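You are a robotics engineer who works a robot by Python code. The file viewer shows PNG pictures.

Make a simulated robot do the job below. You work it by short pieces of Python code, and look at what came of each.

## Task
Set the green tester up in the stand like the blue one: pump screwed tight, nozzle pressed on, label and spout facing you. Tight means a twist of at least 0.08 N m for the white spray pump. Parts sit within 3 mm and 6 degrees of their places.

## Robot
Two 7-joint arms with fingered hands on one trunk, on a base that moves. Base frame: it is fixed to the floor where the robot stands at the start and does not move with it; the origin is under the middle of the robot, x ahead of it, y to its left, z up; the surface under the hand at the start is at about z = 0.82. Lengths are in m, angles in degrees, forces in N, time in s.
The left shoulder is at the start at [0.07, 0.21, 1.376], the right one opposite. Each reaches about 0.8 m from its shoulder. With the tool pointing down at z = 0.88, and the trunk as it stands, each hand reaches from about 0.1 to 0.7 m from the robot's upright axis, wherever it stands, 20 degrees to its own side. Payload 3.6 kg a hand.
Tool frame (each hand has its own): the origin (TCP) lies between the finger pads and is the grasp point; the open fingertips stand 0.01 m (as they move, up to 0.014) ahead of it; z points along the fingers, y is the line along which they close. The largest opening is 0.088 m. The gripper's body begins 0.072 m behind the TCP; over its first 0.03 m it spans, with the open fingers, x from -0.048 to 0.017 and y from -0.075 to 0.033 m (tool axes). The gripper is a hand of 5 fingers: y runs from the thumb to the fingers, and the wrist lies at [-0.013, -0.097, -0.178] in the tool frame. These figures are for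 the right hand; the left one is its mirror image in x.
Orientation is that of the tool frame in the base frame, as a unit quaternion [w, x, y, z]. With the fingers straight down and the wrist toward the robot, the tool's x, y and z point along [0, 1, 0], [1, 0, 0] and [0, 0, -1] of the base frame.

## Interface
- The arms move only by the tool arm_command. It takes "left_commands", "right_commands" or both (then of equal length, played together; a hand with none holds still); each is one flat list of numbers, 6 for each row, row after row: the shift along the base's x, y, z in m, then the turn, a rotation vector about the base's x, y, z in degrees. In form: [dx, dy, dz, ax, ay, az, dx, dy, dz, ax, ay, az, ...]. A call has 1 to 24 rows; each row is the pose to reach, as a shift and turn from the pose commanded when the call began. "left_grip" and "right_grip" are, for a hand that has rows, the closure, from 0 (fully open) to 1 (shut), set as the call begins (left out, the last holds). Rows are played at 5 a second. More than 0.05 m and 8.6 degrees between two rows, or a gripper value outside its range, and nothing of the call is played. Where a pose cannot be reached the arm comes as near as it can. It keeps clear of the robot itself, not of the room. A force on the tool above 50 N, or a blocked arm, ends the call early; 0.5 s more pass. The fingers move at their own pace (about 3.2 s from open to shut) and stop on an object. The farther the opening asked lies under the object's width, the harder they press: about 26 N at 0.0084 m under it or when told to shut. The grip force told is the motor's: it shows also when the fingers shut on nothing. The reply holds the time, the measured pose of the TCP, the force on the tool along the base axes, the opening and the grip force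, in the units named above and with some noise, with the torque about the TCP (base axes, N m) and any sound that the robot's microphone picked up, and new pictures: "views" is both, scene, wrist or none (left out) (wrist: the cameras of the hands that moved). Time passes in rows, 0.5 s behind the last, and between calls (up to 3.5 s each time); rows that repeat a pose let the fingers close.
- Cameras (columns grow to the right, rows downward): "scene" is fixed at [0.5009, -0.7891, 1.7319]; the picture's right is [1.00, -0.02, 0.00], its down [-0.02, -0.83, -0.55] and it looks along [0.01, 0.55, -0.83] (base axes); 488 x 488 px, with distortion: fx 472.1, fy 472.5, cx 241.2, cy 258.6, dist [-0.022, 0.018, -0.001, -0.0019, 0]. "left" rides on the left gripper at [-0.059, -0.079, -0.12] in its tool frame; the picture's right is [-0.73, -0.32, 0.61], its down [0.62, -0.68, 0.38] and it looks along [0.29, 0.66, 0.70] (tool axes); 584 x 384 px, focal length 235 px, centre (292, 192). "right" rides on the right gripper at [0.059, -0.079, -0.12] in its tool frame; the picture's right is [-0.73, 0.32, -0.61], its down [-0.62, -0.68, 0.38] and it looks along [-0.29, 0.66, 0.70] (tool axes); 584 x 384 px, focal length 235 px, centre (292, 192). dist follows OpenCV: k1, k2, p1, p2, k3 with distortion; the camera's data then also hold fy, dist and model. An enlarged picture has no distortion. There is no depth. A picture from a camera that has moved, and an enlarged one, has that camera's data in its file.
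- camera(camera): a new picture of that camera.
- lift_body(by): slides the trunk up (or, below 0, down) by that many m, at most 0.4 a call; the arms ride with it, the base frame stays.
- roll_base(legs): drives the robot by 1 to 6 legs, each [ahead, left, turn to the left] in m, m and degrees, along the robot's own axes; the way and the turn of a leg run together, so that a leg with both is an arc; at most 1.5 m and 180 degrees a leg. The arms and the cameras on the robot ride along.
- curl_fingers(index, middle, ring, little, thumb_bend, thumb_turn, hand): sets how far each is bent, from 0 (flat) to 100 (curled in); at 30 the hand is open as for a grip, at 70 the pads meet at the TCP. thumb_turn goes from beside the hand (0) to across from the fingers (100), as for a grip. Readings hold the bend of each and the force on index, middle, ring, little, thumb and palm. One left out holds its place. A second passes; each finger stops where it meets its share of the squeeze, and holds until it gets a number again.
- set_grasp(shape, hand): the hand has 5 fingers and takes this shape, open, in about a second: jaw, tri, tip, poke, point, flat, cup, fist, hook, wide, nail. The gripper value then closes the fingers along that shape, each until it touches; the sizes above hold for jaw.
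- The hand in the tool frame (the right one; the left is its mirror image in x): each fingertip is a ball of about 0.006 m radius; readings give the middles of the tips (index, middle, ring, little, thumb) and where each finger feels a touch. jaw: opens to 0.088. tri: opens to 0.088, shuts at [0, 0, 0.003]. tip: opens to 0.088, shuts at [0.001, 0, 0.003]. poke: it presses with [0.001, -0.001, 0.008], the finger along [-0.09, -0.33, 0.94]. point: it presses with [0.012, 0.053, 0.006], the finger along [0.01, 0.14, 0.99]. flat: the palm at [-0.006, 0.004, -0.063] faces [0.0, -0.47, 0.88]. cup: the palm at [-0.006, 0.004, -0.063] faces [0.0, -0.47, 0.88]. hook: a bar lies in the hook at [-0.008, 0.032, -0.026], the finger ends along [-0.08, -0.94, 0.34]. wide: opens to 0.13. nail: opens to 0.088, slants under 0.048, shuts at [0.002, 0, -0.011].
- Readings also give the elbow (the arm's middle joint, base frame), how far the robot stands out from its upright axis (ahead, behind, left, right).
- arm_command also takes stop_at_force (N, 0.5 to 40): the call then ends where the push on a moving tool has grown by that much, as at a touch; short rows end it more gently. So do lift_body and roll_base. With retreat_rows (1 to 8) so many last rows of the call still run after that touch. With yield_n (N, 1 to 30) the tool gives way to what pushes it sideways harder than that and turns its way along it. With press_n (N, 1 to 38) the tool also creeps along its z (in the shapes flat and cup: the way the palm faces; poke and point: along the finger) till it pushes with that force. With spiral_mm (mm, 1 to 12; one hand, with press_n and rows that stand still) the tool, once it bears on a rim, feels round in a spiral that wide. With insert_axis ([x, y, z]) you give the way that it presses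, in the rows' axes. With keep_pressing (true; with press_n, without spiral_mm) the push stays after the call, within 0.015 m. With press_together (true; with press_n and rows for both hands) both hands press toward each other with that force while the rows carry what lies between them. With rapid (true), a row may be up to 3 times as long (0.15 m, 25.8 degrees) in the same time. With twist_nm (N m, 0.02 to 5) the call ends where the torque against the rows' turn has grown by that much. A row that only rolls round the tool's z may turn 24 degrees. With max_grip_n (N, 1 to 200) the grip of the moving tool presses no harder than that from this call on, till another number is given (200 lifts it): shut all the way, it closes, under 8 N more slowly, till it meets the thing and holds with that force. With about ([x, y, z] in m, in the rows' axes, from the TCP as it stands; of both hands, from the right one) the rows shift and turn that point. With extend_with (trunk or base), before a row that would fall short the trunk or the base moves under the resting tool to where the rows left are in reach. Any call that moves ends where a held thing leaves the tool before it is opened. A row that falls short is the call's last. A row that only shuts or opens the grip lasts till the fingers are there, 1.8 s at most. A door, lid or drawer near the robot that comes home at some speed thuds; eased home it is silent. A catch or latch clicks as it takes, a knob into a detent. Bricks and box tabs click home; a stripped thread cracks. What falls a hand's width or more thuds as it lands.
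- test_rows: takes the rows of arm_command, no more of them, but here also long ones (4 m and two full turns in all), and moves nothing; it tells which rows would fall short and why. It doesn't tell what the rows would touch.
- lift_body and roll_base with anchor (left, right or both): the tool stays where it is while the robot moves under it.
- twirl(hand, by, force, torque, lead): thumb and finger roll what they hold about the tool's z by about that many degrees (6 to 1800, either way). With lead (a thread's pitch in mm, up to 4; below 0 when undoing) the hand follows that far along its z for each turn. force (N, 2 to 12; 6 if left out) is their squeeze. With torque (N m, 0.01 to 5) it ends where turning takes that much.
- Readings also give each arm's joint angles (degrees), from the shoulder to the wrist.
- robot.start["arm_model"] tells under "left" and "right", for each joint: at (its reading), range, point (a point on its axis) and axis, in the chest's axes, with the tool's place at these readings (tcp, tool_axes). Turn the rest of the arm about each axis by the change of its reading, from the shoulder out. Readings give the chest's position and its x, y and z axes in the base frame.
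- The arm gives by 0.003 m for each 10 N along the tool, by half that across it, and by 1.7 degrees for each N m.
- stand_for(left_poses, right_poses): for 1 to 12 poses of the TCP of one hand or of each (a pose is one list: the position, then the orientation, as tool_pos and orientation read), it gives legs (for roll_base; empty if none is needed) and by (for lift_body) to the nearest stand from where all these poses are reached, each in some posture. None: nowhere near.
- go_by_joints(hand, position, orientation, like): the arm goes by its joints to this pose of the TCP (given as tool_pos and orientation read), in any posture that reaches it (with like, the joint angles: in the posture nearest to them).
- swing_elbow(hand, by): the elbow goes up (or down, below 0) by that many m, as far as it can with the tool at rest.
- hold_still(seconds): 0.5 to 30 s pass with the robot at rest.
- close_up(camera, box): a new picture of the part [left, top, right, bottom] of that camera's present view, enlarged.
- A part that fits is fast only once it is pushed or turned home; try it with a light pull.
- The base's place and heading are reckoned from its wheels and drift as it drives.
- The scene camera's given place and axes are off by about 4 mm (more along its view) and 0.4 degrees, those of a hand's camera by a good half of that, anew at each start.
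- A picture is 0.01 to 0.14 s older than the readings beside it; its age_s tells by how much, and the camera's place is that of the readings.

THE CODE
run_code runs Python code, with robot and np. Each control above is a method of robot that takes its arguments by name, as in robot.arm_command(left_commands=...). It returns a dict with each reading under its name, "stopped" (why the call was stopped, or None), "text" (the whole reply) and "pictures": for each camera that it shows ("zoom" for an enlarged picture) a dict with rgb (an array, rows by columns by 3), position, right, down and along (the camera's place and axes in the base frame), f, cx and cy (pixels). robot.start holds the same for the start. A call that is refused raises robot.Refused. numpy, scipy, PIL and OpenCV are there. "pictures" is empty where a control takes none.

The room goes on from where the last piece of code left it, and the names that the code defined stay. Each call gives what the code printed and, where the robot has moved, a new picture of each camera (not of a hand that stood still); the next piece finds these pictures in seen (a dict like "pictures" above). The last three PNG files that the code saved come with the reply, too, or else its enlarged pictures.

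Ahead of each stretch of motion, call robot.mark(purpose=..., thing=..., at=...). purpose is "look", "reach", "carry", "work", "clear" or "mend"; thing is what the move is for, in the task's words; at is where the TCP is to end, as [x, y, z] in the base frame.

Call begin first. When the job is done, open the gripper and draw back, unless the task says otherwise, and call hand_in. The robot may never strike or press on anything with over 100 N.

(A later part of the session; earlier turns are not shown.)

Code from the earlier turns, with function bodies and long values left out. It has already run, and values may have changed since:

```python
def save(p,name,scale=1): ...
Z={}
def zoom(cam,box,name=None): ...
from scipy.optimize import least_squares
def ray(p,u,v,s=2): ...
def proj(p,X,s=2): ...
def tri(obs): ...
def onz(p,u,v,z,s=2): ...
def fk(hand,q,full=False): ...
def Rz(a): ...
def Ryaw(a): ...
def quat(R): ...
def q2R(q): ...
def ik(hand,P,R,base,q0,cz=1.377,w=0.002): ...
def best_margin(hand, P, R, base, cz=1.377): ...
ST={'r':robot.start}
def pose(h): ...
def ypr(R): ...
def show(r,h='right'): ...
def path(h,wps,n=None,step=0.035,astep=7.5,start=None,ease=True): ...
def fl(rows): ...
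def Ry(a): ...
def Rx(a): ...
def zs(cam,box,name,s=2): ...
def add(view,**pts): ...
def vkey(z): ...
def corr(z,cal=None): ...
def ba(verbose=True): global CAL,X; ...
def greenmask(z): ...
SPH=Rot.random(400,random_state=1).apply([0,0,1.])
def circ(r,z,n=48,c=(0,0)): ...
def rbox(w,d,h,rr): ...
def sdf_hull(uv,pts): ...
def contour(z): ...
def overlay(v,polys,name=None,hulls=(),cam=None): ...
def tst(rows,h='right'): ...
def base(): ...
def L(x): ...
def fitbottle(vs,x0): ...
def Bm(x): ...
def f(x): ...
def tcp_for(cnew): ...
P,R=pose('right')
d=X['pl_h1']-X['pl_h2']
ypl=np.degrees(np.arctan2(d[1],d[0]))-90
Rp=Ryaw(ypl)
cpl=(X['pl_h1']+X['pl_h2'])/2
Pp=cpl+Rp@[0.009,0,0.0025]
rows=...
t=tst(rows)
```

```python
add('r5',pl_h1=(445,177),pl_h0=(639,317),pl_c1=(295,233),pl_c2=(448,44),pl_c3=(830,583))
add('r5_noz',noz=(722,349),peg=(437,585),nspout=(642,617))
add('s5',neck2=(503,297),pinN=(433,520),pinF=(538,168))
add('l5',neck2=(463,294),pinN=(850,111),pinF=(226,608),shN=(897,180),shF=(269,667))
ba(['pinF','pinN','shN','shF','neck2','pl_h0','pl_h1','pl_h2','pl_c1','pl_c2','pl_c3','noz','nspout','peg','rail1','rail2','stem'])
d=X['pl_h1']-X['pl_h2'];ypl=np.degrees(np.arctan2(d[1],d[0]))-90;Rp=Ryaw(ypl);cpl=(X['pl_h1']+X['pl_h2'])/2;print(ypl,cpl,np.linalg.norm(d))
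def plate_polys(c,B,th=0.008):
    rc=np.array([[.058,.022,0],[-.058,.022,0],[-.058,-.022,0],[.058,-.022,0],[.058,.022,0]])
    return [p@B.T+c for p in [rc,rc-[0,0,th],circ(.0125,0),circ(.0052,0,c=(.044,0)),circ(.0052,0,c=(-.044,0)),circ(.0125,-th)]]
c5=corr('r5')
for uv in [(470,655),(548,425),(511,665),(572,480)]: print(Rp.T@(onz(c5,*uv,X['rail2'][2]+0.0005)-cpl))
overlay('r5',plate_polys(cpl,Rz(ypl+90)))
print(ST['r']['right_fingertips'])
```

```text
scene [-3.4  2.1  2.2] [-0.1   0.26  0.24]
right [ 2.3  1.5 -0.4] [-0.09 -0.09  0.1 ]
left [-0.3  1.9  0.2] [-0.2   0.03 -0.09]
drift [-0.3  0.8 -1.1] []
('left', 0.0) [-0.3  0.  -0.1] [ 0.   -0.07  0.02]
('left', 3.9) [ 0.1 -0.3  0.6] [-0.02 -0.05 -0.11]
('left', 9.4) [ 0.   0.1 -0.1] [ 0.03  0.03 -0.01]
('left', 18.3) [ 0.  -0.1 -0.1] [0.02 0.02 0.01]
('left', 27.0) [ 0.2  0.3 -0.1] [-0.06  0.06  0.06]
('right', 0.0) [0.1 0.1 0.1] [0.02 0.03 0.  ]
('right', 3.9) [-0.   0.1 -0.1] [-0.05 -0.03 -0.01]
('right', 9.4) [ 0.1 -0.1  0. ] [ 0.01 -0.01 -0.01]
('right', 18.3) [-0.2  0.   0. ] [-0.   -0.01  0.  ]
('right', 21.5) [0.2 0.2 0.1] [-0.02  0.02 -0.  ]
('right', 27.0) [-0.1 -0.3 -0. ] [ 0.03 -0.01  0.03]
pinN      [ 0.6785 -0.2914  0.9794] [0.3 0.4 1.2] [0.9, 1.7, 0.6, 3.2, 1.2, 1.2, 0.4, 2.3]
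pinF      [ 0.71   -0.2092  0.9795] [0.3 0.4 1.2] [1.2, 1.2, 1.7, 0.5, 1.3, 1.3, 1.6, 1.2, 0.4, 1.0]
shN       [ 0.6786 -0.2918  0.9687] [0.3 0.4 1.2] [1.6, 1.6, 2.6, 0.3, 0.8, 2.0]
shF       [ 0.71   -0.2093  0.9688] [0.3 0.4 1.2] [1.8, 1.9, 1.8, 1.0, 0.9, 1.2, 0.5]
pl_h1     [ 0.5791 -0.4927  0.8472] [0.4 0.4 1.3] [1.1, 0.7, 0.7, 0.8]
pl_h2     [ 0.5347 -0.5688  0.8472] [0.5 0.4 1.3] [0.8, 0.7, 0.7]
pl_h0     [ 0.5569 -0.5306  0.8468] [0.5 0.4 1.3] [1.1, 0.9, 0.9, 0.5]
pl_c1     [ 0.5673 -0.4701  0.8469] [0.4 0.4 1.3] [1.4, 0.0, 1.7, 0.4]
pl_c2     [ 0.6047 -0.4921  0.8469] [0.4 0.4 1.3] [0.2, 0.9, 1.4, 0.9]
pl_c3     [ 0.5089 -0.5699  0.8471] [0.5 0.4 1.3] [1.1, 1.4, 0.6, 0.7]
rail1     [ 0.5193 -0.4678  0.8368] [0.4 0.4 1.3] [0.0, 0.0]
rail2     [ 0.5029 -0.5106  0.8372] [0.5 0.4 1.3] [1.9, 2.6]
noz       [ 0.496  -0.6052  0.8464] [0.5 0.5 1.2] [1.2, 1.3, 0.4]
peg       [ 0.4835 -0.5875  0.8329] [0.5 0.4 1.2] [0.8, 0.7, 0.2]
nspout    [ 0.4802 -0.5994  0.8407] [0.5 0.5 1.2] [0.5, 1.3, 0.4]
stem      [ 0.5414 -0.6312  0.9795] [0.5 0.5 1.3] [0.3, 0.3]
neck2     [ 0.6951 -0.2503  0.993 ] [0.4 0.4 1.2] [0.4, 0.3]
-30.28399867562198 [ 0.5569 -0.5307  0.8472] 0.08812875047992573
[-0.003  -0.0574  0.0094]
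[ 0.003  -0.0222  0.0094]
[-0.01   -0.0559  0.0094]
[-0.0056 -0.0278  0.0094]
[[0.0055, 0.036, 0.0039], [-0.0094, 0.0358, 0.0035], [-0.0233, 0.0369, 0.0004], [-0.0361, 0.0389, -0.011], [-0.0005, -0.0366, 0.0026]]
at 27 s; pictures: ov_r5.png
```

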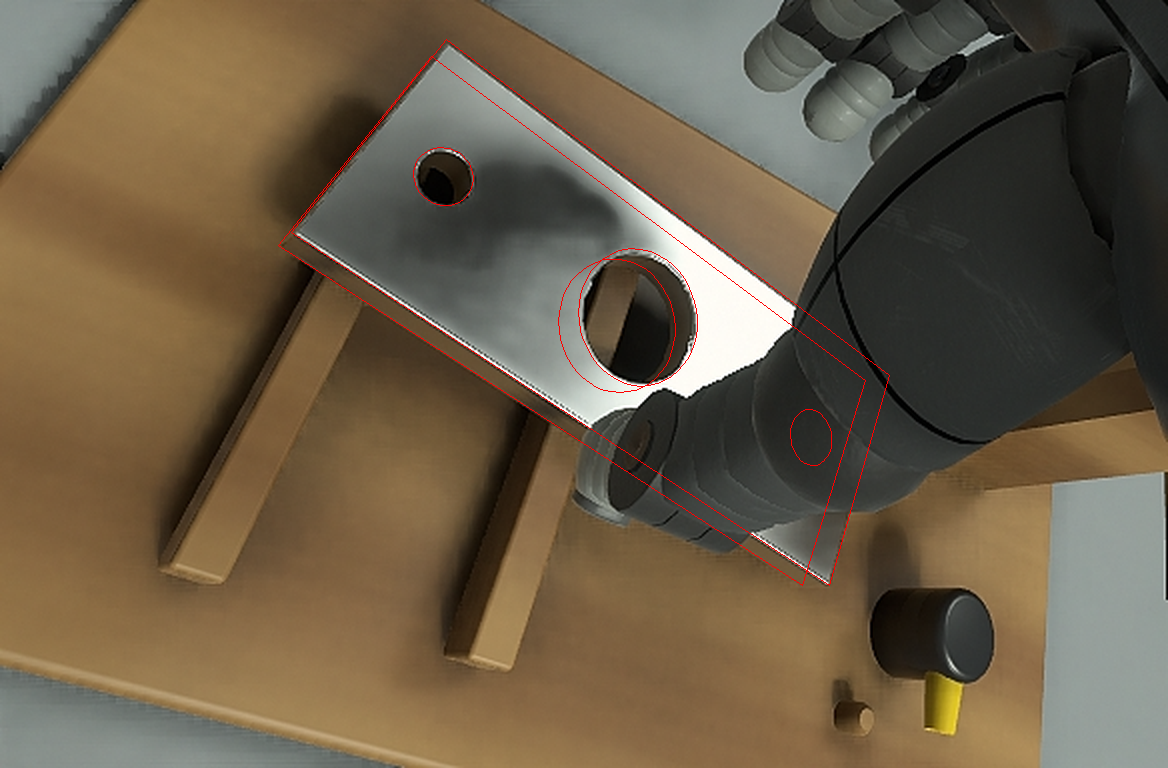

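```python
P,R=pose('right');tips=np.array(ST['r']['right_fingertips'])
zs('right',[265,170,362,234],'r5_tips')
overlay('r5_tips',[],hulls=[P+R@t+0.006*SPH for t in tips[:3]])
P3,R3=Z['r3']['tcp'];t3=np.array([[0.0056, 0.021, 0.0027], [-0.0092, 0.021, 0.0043], [-0.024, 0.0212, 0.0], [-0.0358, 0.0159, -0.0103], [0.0008, -0.0254, 0.0023]])
overlay('l3',[],hulls=[P3+R3@t+0.006*SPH for t in t3[3:]]);overlay('s3',[],hulls=[P3+R3@t+0.006*SPH for t in t3[3:]])
import os;os.remove('r5_tips.png')
```

```text
at 27 s; pictures: ov_r5_tips.png, ov_l3.png, ov_s3.png
```

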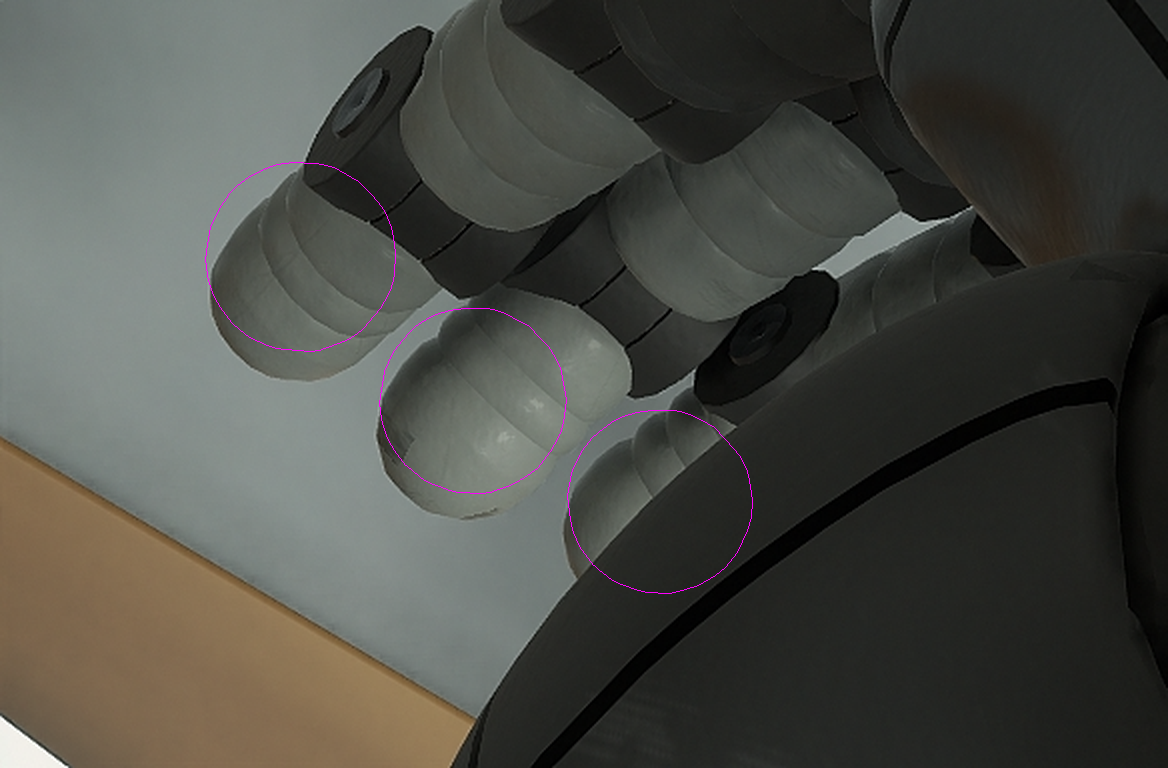

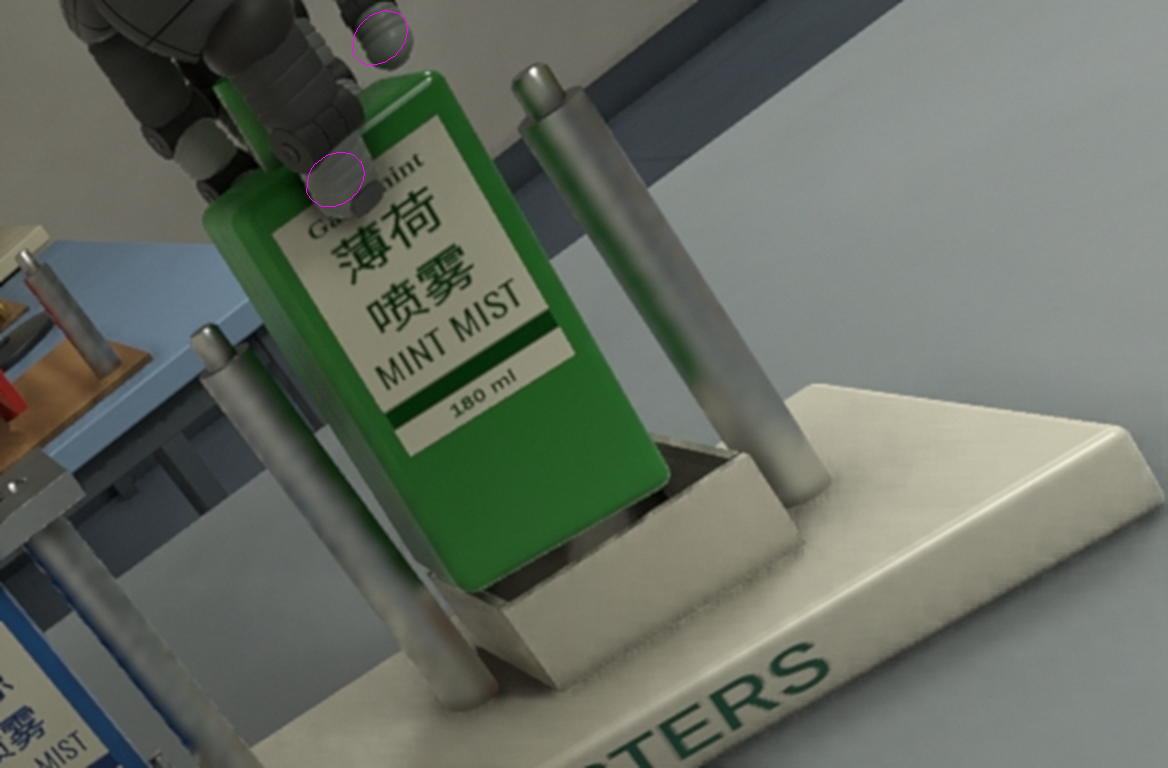

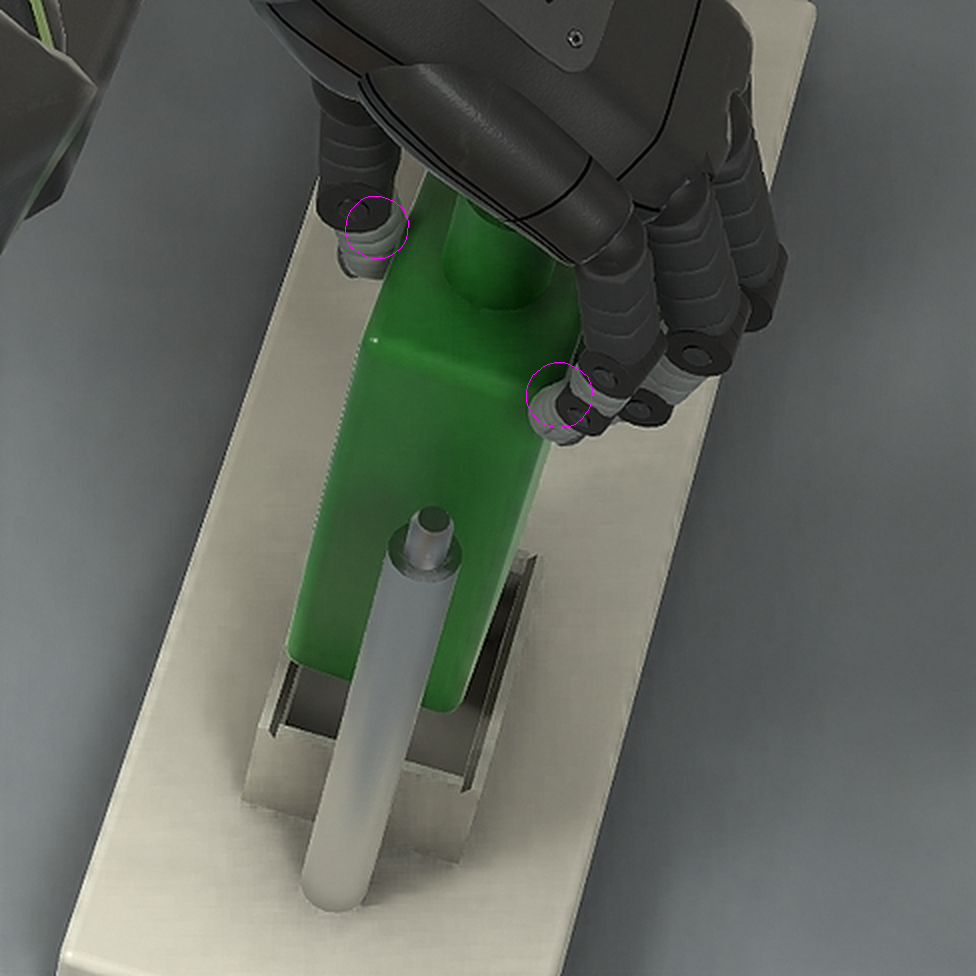

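```python
Pp=cpl+Rp@[0.008,0.0005,0];Pp[2]=0.8455
robot.mark(purpose='reach',thing='plate of the stand',at=L(Pp))
r=show(robot.arm_command(right_commands=fl(path('right',[(Pp,Rp)],n=7)),stop_at_force=5))
print(pose('right')[0]-Pp)
if r['stopped'] is None and max(r['right_finger forces'])<0.5 and abs(pose('right')[0][2]-Pp[2])<0.0012:
    r=show(robot.arm_command(right_commands=[0]*6,right_grip=0.66,max_grip_n=24));print(r['right_fingertips'])
zs('right',[150,140,370,330],'r6');zs('scene',[225,360,320,455],'s6');
```

```text
t 29.4 stopped: None
 pos [0.5617, -0.5242, 0.8468] ypr [-30.16  -0.02   0.26] F [0.5, -0.6, -1.3] T [0.02, -0.01, -0.02]
 w 0.062 gf 0.1 ff [0.0, 0.0, 0.0, 0.0, 0.0, 0.0] q [54.3, 62.0, -115.6, 92.3, 2.4, -45.4, 124.8]
{"right joints allow a turn about the tool's z of": [120.0, -50.0]}
[ 0.0003 -0.0001  0.0013]
at 29 s; pictures: scene, right, r6.png, s6.png
```

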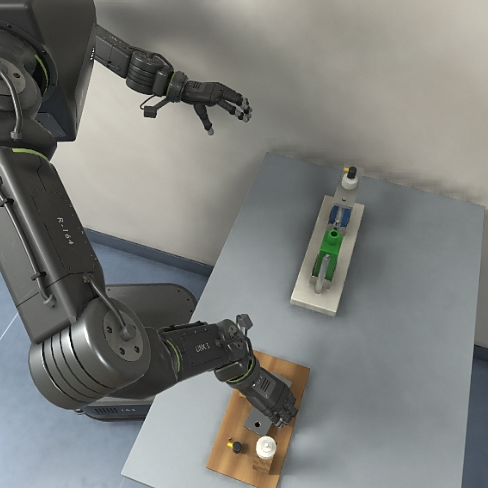

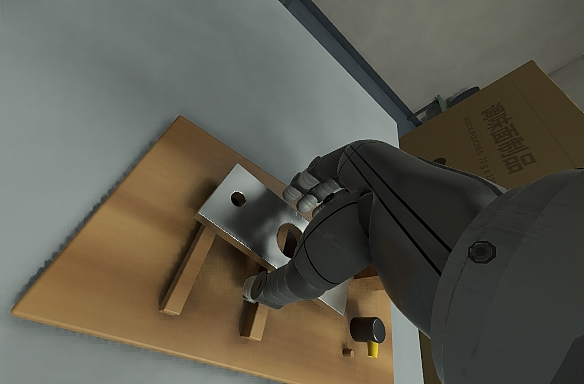

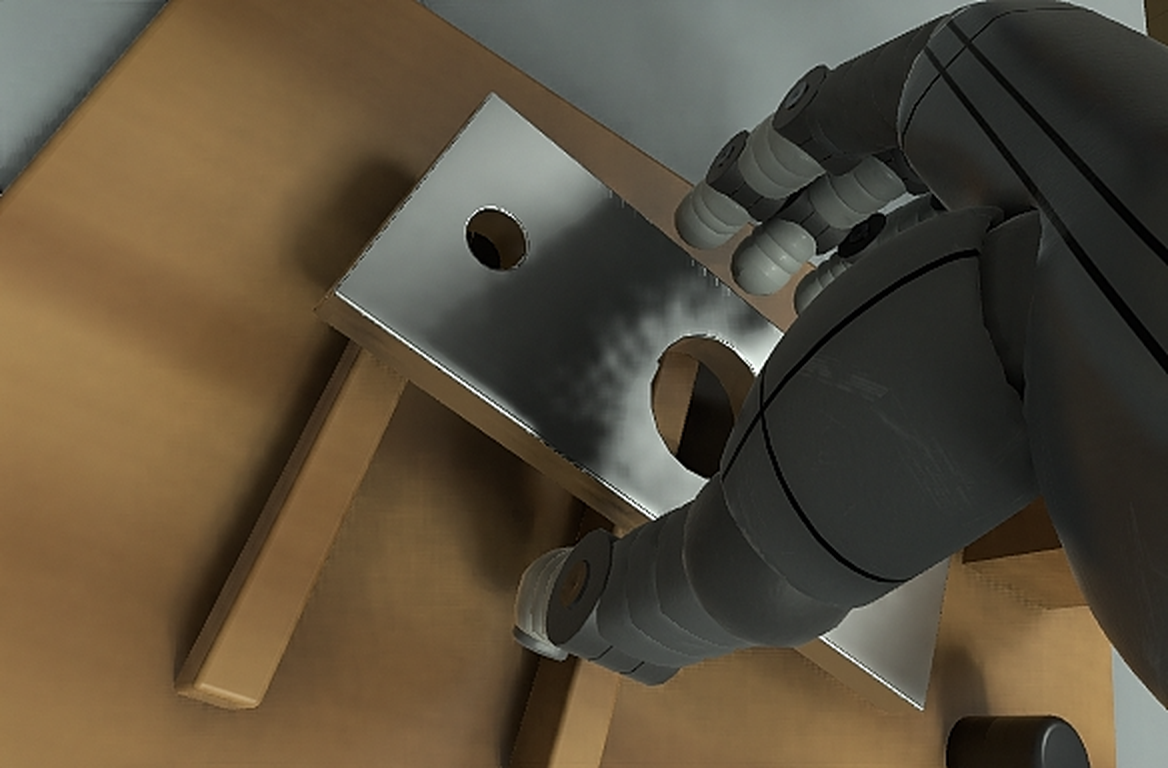

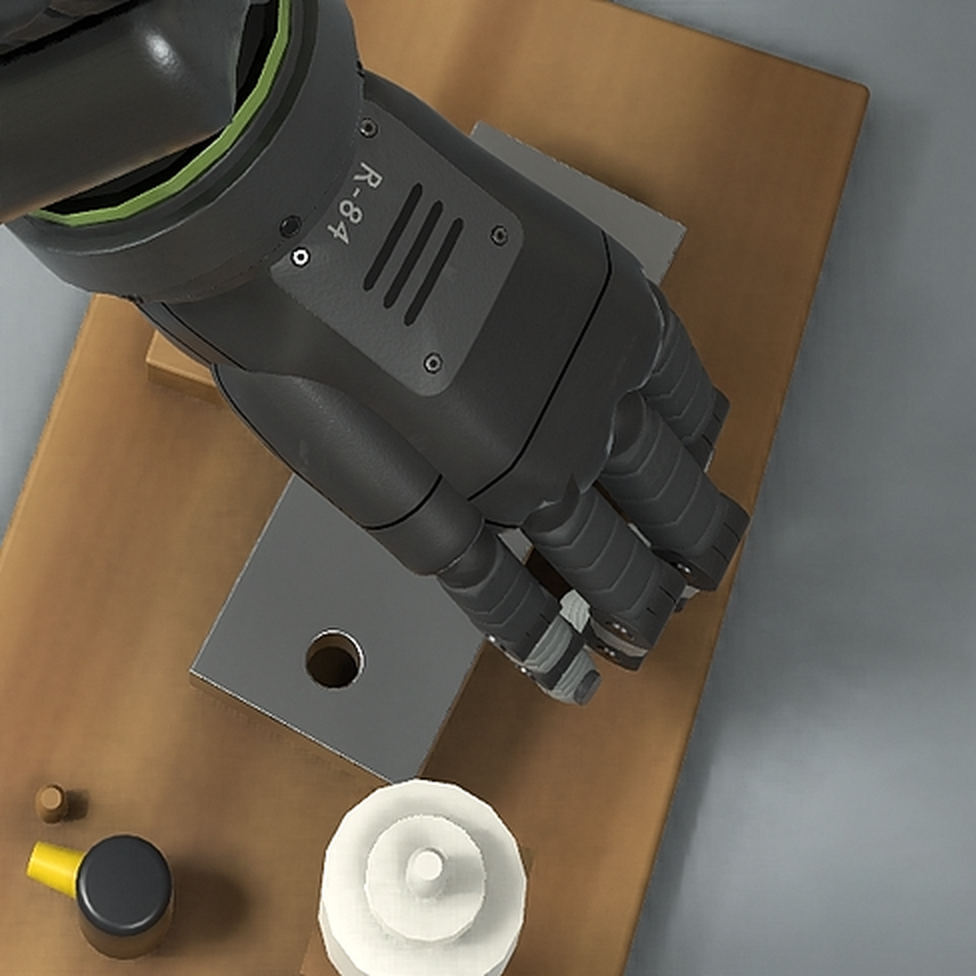

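```python
r=show(robot.arm_command(right_commands=[0,0,-0.0018,0,0,0]*6,right_grip=0.66,max_grip_n=24));print(r['right_fingertips'])
zs('right',[150,140,370,330],'r7');
```

```text
t 31.1 stopped: None
 pos [0.5615, -0.5234, 0.8442] ypr [-30.15   0.04   0.16] F [-0.3, 0.3, 0.8] T [0.01, -0.01, -0.02]
 w 0.0327 gf 12.9 ff [9.1, 6.1, 2.3, 0.1, 17.4, 0.0] q [54.0, 61.7, -115.5, 91.9, 2.3, -45.4, 125.0]
{'left_mean force': [0.04, 0.1, -0.09], 'right_mean force': [-0.14, -0.2, -0.07], 'right_touch': [[0.0052, 0.0218, 0.0033], [-0.0092, 0.0194, 0.0034], [-0.0222, 0.0195, 0.0004], None, [0.0019, -0.0234, 0.0039]], "right joints allow a turn about the tool's z of": [120.0, -50.0]}
[[0.0044, 0.0242, 0.003], [-0.0093, 0.024, 0.0033], [-0.023, 0.0238, 0.0], [-0.0359, 0.0193, -0.01], [0.001, -0.0268, 0.0039]]
at 31 s; pictures: scene, right, r7.png
```

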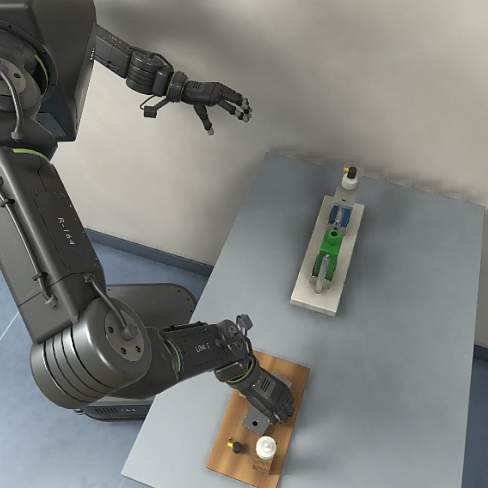

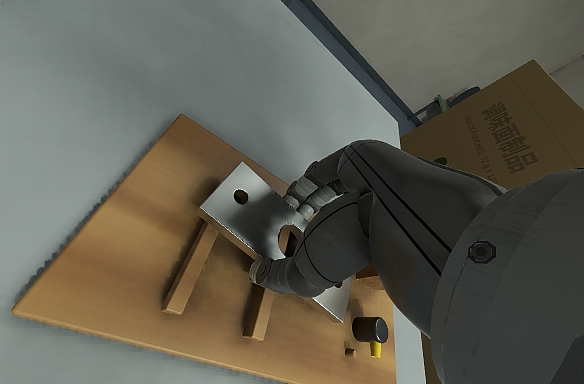

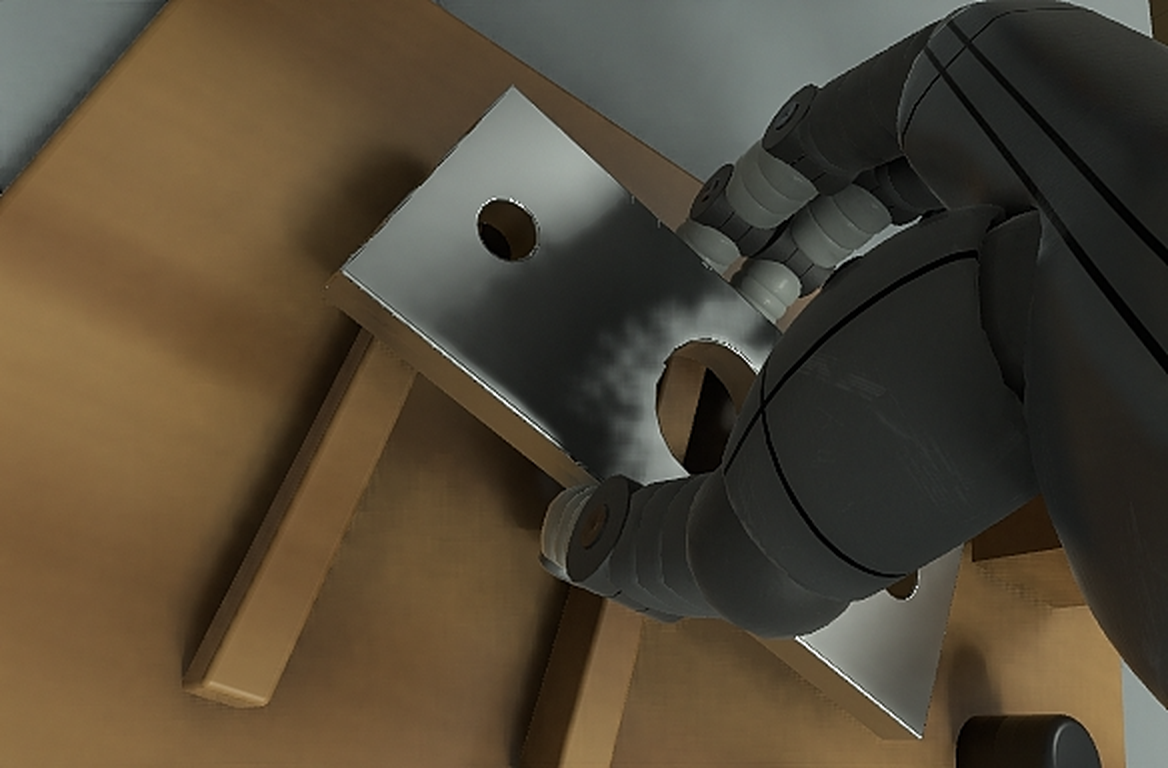

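```python
robot.mark(purpose='carry',thing='plate of the stand',at=[0.697,-0.243,0.975])
rows=np.array([[0,0,z,0,0,0] for z in [0.002,0.006,0.013,0.021,0.028,0.032]])
r=show(robot.arm_command(right_commands=fl(rows),right_grip=0.70));print(r['right_fingertips'])
zs('right',[150,140,370,330],'r8');
```

```text
t 33.1 stopped: None
 pos [0.5622, -0.523, 0.8772] ypr [-30.15   0.04   0.16] F [-0.4, 0.0, -0.6] T [0.02, -0.03, -0.01]
 w 0.0329 gf 18.7 ff [10.5, 6.5, 2.5, 0.0, 19.4, 0.0] q [58.7, 66.1, -116.6, 98.8, 5.3, -47.5, 121.0]
{'right_touch': [[0.006, 0.0211, 0.0024], [-0.0094, 0.0202, 0.0029], [-0.0231, 0.0192, -0.0009], None, [0.0003, -0.0244, 0.0017]], "right joints allow a turn about the tool's z of": [110.0, -340.0]}
[[0.0044, 0.0242, 0.003], [-0.01, 0.0248, 0.0039], [-0.0225, 0.0232, 0.0001], [-0.0359, 0.0193, -0.01], [0.0008, -0.0267, 0.0017]]
at 33 s; pictures: scene, right, r8.png
```

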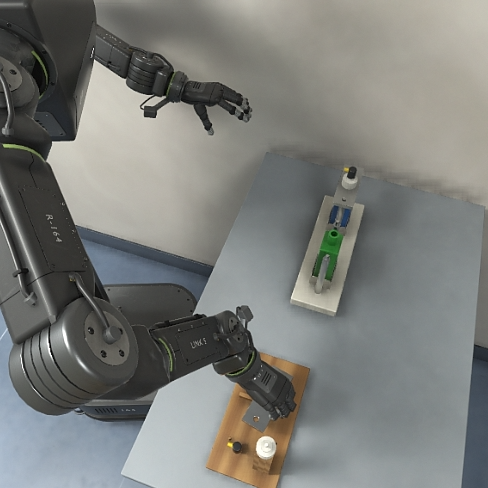

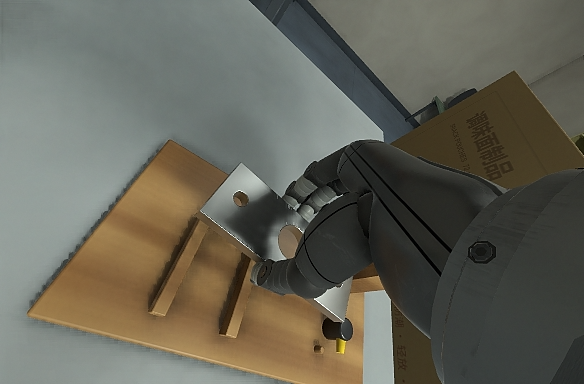

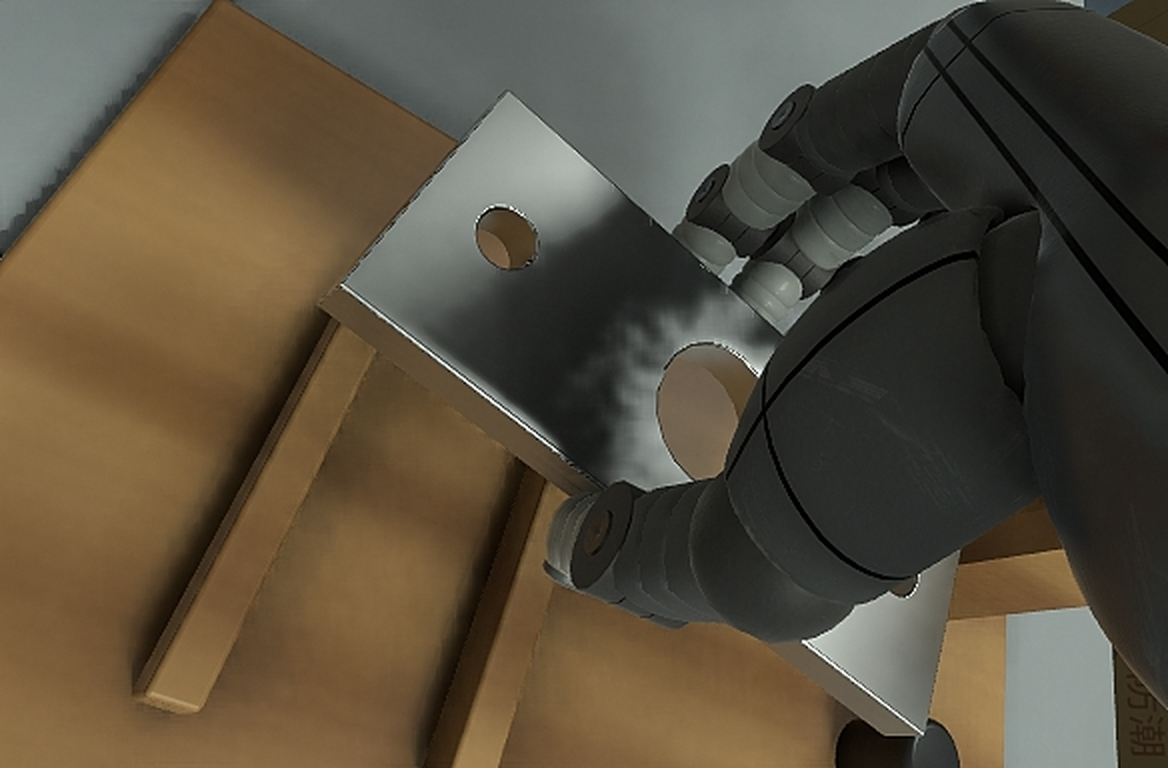

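```python
PM={'c1':[.0578,.0217,0],'c2':[.0578,-.0217,0],'c3':[-.0578,.0217,0],'c4':[-.0578,-.0217,0],'h1':[.044,0,0],'h2':[-.044,0,0],'h0':[0,0,0]}
def fitrigid(obs,M,x0):
    CC={v:corr(v) for v in obs}
    def f(x):
        B=Bm(x);c=x[:3]/1000
        return np.concatenate([proj(CC[v],B@M[k]+c)-uv for v in obs for k,uv in obs[v].items()])
    s=least_squares(f,x0,loss='soft_l1',f_scale=2);print(s.x,s.fun.round(1));return s.x
xp=fitrigid({'r8':dict(c1=(341,285),c2=(507,90),c3=(923,735),h1=(507,237))},PM,np.array([557,-530,880,57,0,0.]))
P,R=pose('right')
CS=(X['pinN']+X['pinF']+X['shN']+X['shF'])/4;d=X['pinF']+X['shF']-X['pinN']-X['shN'];YA=np.degrees(np.arctan2(d[1],d[0]));print(CS,YA)
D=Rz(YA)@Bm(xp).T;Rn=D@R;c=xp[:3]/1000
Pn=np.array([CS[0],CS[1],1.012])+D@(P-c);print(Pn,ypr(Rn))
rows=path('right',[([0.575,-0.49,0.95],Ryaw(-28)),([0.635,-0.35,1.022],Rn),(Pn+[-0.012,-0.02,0.012],Rn),(Pn,Rn)],step=0.025)
t=tst(rows);print(len(rows),t)
if t.startswith('every') and abs(xp[4])<6 and abs(xp[5])<6:
    r=show(robot.arm_command(right_commands=fl(rows)))
    zs('right',[150,140,370,330],'r9');zs('left',[375,20,505,118],'l9');zs('scene',[285,195,380,290],'s9');
```

```text
[ 553.9344 -530.8968  881.2208   57.8875   -1.2279    0.4353] [-0.1 -0.6  0.2 -0.5  0.1 -0.2 -0.1  1.6]
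[ 0.6943 -0.2504  0.9741] 69.06184237232124
[ 0.7009 -0.2412  1.0078] [-18.9819  -0.351   -1.0857]
17 every row is in reach
t 37.8 stopped: None
 pos [0.6994, -0.2419, 1.0088] ypr [-19.12  -0.63  -1.29] F [-0.1, -0.5, -1.5] T [-0.01, -0.04, 0.02]
 w 0.0329 gf 19.1 ff [10.6, 6.3, 2.6, 0.0, 19.5, 0.0] q [77.9, 29.0, -109.3, 96.2, 36.2, -73.2, 104.6]
{'right_touch': [[0.0052, 0.0207, 0.0027], [-0.0092, 0.0198, 0.003], [-0.0232, 0.0189, -0.0005], None, [0.0006, -0.0231, 0.0016]], "right joints allow a turn about the tool's z of": [80.0, -60.0]}
at 38 s; pictures: scene, right, r9.png, l9.png, s9.png
```

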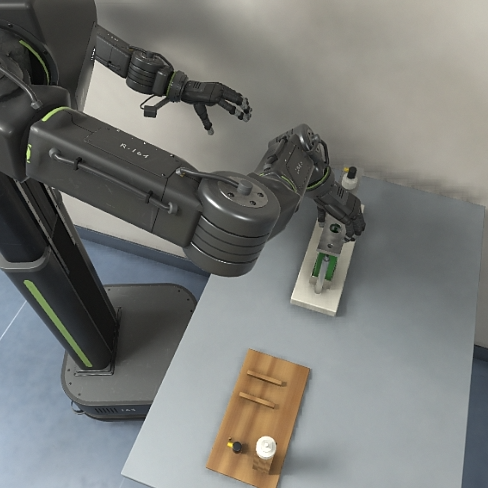

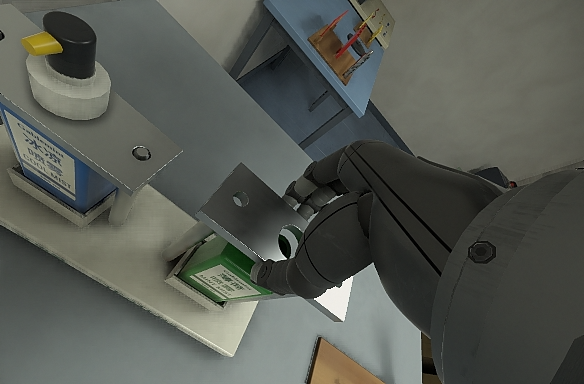

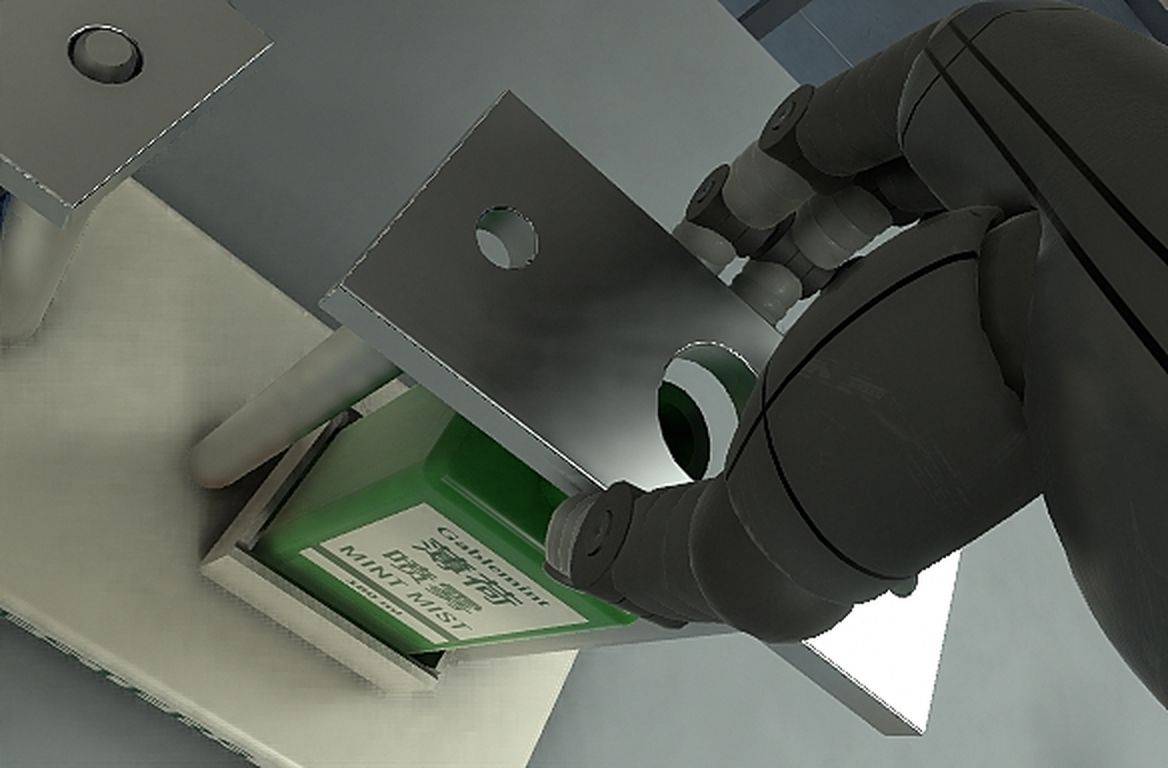

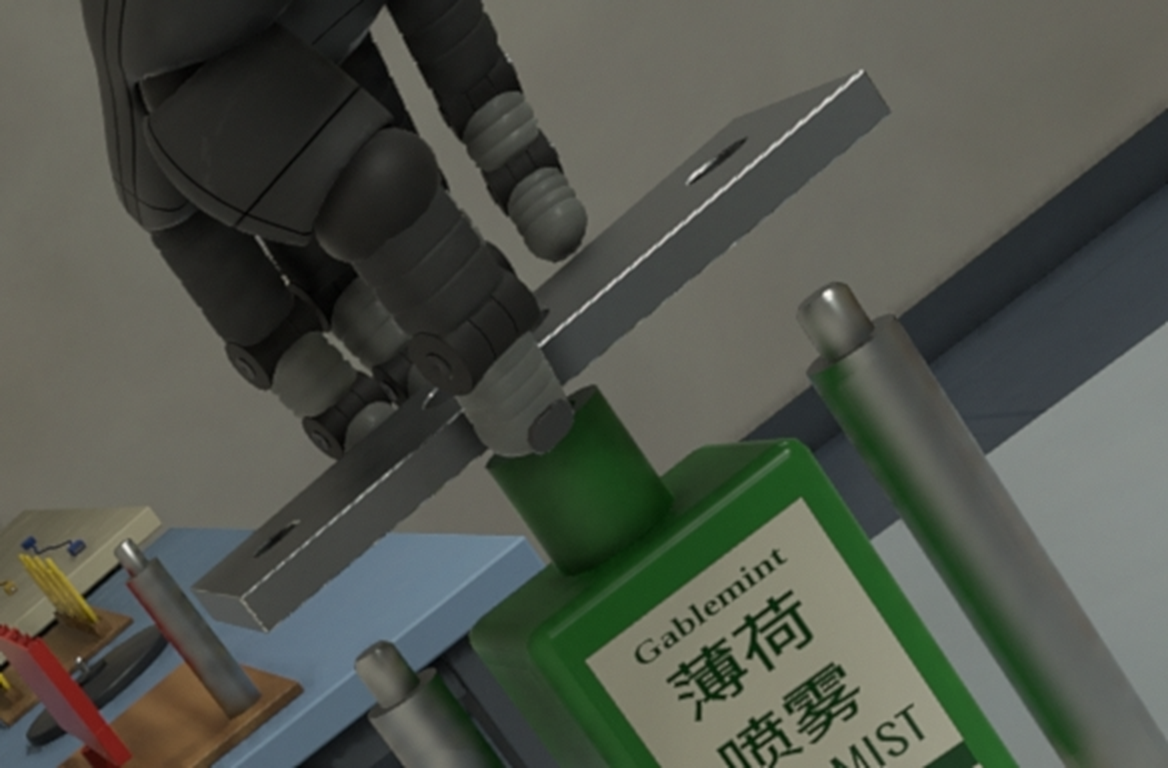

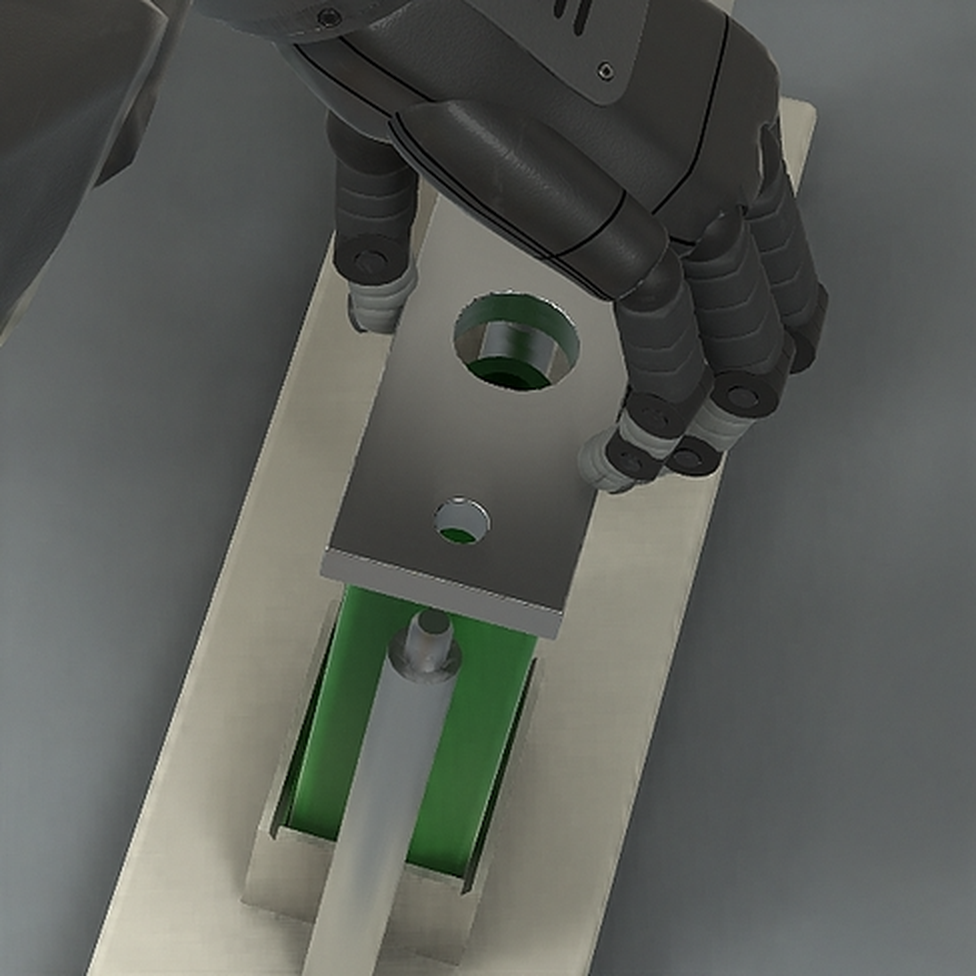

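```python
add('r9',bpinN=(106,45),bpl_FR=(71,208),bpl_BR=(273,42),q_c1=(341,285),q_c2=(508,90),q_c3=(923,735),q_h1=(507,237))
add('l9',pinN=(819,296),pinF=(372,653),shN=(853,346),shF=(404,696),q_c1=(243,597),q_c2=(192,587),q_c3=(863,70),q_h1=(277,539),q_h2=(716,161))
add('s9',pinN=(434,623),q_c3=(325,547),q_h2=(462,520))
ba(['pinN','pinF','shN','shF','neck2','q_c1','q_c2','q_c3','q_h1','q_h2','bpl_FR','bpl_BR'])
xp=fitrigid({'r9':dict(c1=(341,285),c2=(508,90),c3=(923,735),h1=(507,237)),'l9':dict(c1=(243,597),c2=(192,587),c3=(863,70),h1=(277,539),h2=(716,161)),'s9':dict(c3=(325,547),c4=(562,612),h2=(462,520),h0=(517,341))},PM,np.array([694,-250,1012,69,0,0.]))
CS=(X['pinN']+X['pinF']+X['shN']+X['shF'])/4;d=X['pinF']+X['shF']-X['pinN']-X['shN'];YA=np.degrees(np.arctan2(d[1],d[0]));print(CS,YA)
```

```text
scene [-3.4  1.7  1.7] [-0.11  0.27  0.25]
right [ 2.6  1.7 -0.5] [-0.08 -0.11  0.12]
left [-0.5  1.9  0.1] [-0.18  0.01 -0.06]
drift [-0.3  0.8 -1.2] []
('left', 0.0) [-0.3 -0.  -0.1] [ 0.   -0.07  0.01]
('left', 3.9) [ 0.1 -0.4  0.6] [-0.   -0.04 -0.12]
('left', 9.4) [ 0.   0.1 -0.1] [ 0.04  0.03 -0.02]
('left', 18.3) [ 0.  -0.1 -0.1] [0.04 0.02 0.  ]
('left', 27.0) [ 0.2  0.2 -0.1] [-0.05  0.07  0.05]
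('left', 37.8) [-0.   0.2  0. ] [-0.05 -0.02  0.04]
('right', 0.0) [0.1 0.1 0. ] [0.02 0.03 0.01]
('right', 3.9) [-0.   0.1 -0.1] [-0.05 -0.03 -0.  ]
('right', 9.4) [ 0.1 -0.1  0. ] [ 0.01 -0.   -0.01]
('right', 18.3) [-0.2 -0.1  0. ] [ 0.01 -0.01  0.01]
('right', 21.5) [0.2 0.1 0.1] [-0.    0.02 -0.  ]
('right', 27.0) [-0.1 -0.4 -0.1] [ 0.03 -0.02  0.03]
('right', 37.8) [-0.   0.4  0.1] [-0.03 -0.01 -0.02]
pinN      [ 0.6786 -0.2915  0.9797] [0.3 0.3 1.2] [1.3, 1.8, 0.3, 3.3, 1.5, 1.5, 0.5, 1.7, 1.8, 1.1]
pinF      [ 0.7101 -0.2093  0.9798] [0.3 0.3 1.2] [0.9, 1.1, 1.6, 0.4, 1.2, 1.0, 1.7, 0.9, 0.7, 0.8, 0.6]
shN       [ 0.6786 -0.2918  0.969 ] [0.3 0.4 1.2] [2.1, 1.8, 2.8, 0.2, 0.8, 1.6, 1.2]
shF       [ 0.7101 -0.2094  0.969 ] [0.3 0.3 1.2] [1.8, 2.1, 2.0, 1.1, 1.0, 1.2, 0.9, 0.9]
bpl_FR    [ 0.7075 -0.1565  0.9779] [0.4 0.3 1.2] [2.0, 0.5, 1.9, 1.0]
bpl_BR    [ 0.7483 -0.1723  0.9781] [0.4 0.4 1.2] [0.8, 0.8, 0.3, 1.6]
neck2     [ 0.6951 -0.2504  0.9933] [0.4 0.4 1.2] [0.7, 0.4]
q_c1      [ 0.6955 -0.1876  1.0091] [0.4 0.4 1.2] [0.3, 0.4]
q_c2      [ 0.7359 -0.2033  1.0097] [0.6 0.5 1.3] [0.3, 0.3]
q_c3      [ 0.6537 -0.2948  1.0105] [0.3 0.4 1.2] [0.5, 1.1, 1.2]
q_h1      [ 0.711  -0.2082  1.0096] [0.5 0.4 1.2] [0.6, 0.7]
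q_h2      [ 0.6793 -0.29    1.0109] [0.4 0.4 1.2] [0.4, 0.5]
[ 695.0099 -249.1816 1010.1253   68.7671    0.6997   -0.8882] [-0.8 -1.2  0.  -1.4  1.5 -0.9 -0.1  0.7 -1.2  1.3 -1.4  0.6  2.3 -1.8 -0.4  0.8  2.6 -0.1  1.4  0.7 -0.1 -0.4 -0.7  1.  -1.1 -0.1]
[ 0.6944 -0.2505  0.9744] 69.06833193933055
at 38 s; pictures: none, as the robot has not moved
```

```python
P,R=pose('right');D=Rz(YA)@Bm(xp).T;Rn=D@R;c=xp[:3]/1000
Pn=np.array([0.6946,-0.2505,1.005])+D@(P-c)
rows=path('right',[(Pn,Rn)],n=3)
rows=np.r_[rows,[rows[-1]+[0,0,-dz,0,0,0] for dz in [0.003,0.007,0.011,0.0145,0.0175,0.0205,0.0235,0.026,0.028]]]
robot.mark(purpose='carry',thing='plate of the stand',at=L(P+rows[-1,:3]))
r=show(robot.arm_command(right_commands=fl(rows),stop_at_force=4));print(P+rows[-1,:3])
zs('right',[150,140,370,330],'r10');zs('left',[375,20,505,118],'l10');zs('scene',[285,195,380,290],'s10');
```

```text
t 40.8 stopped: None
 pos [0.6995, -0.2424, 0.9741] ypr [-18.55   0.47  -0.65] F [-0.2, 0.0, 0.4] T [0.01, 0.01, -0.04]
 w 0.0329 gf 20.3 ff [10.6, 6.9, 2.6, 0.1, 20.5, 0.0] q [74.1, 28.1, -109.5, 92.1, 33.7, -69.4, 104.7]
{'right_touch': [[0.0045, 0.0205, 0.0031], [-0.0087, 0.0199, 0.0028], [-0.0211, 0.0194, 0.0], None, [0.0003, -0.0241, 0.0016]], "right joints allow a turn about the tool's z of": [80.0, -60.0]}
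[ 0.6989 -0.2432  0.9758]
at 41 s; pictures: scene, right, r10.png, l10.png, s10.png
```

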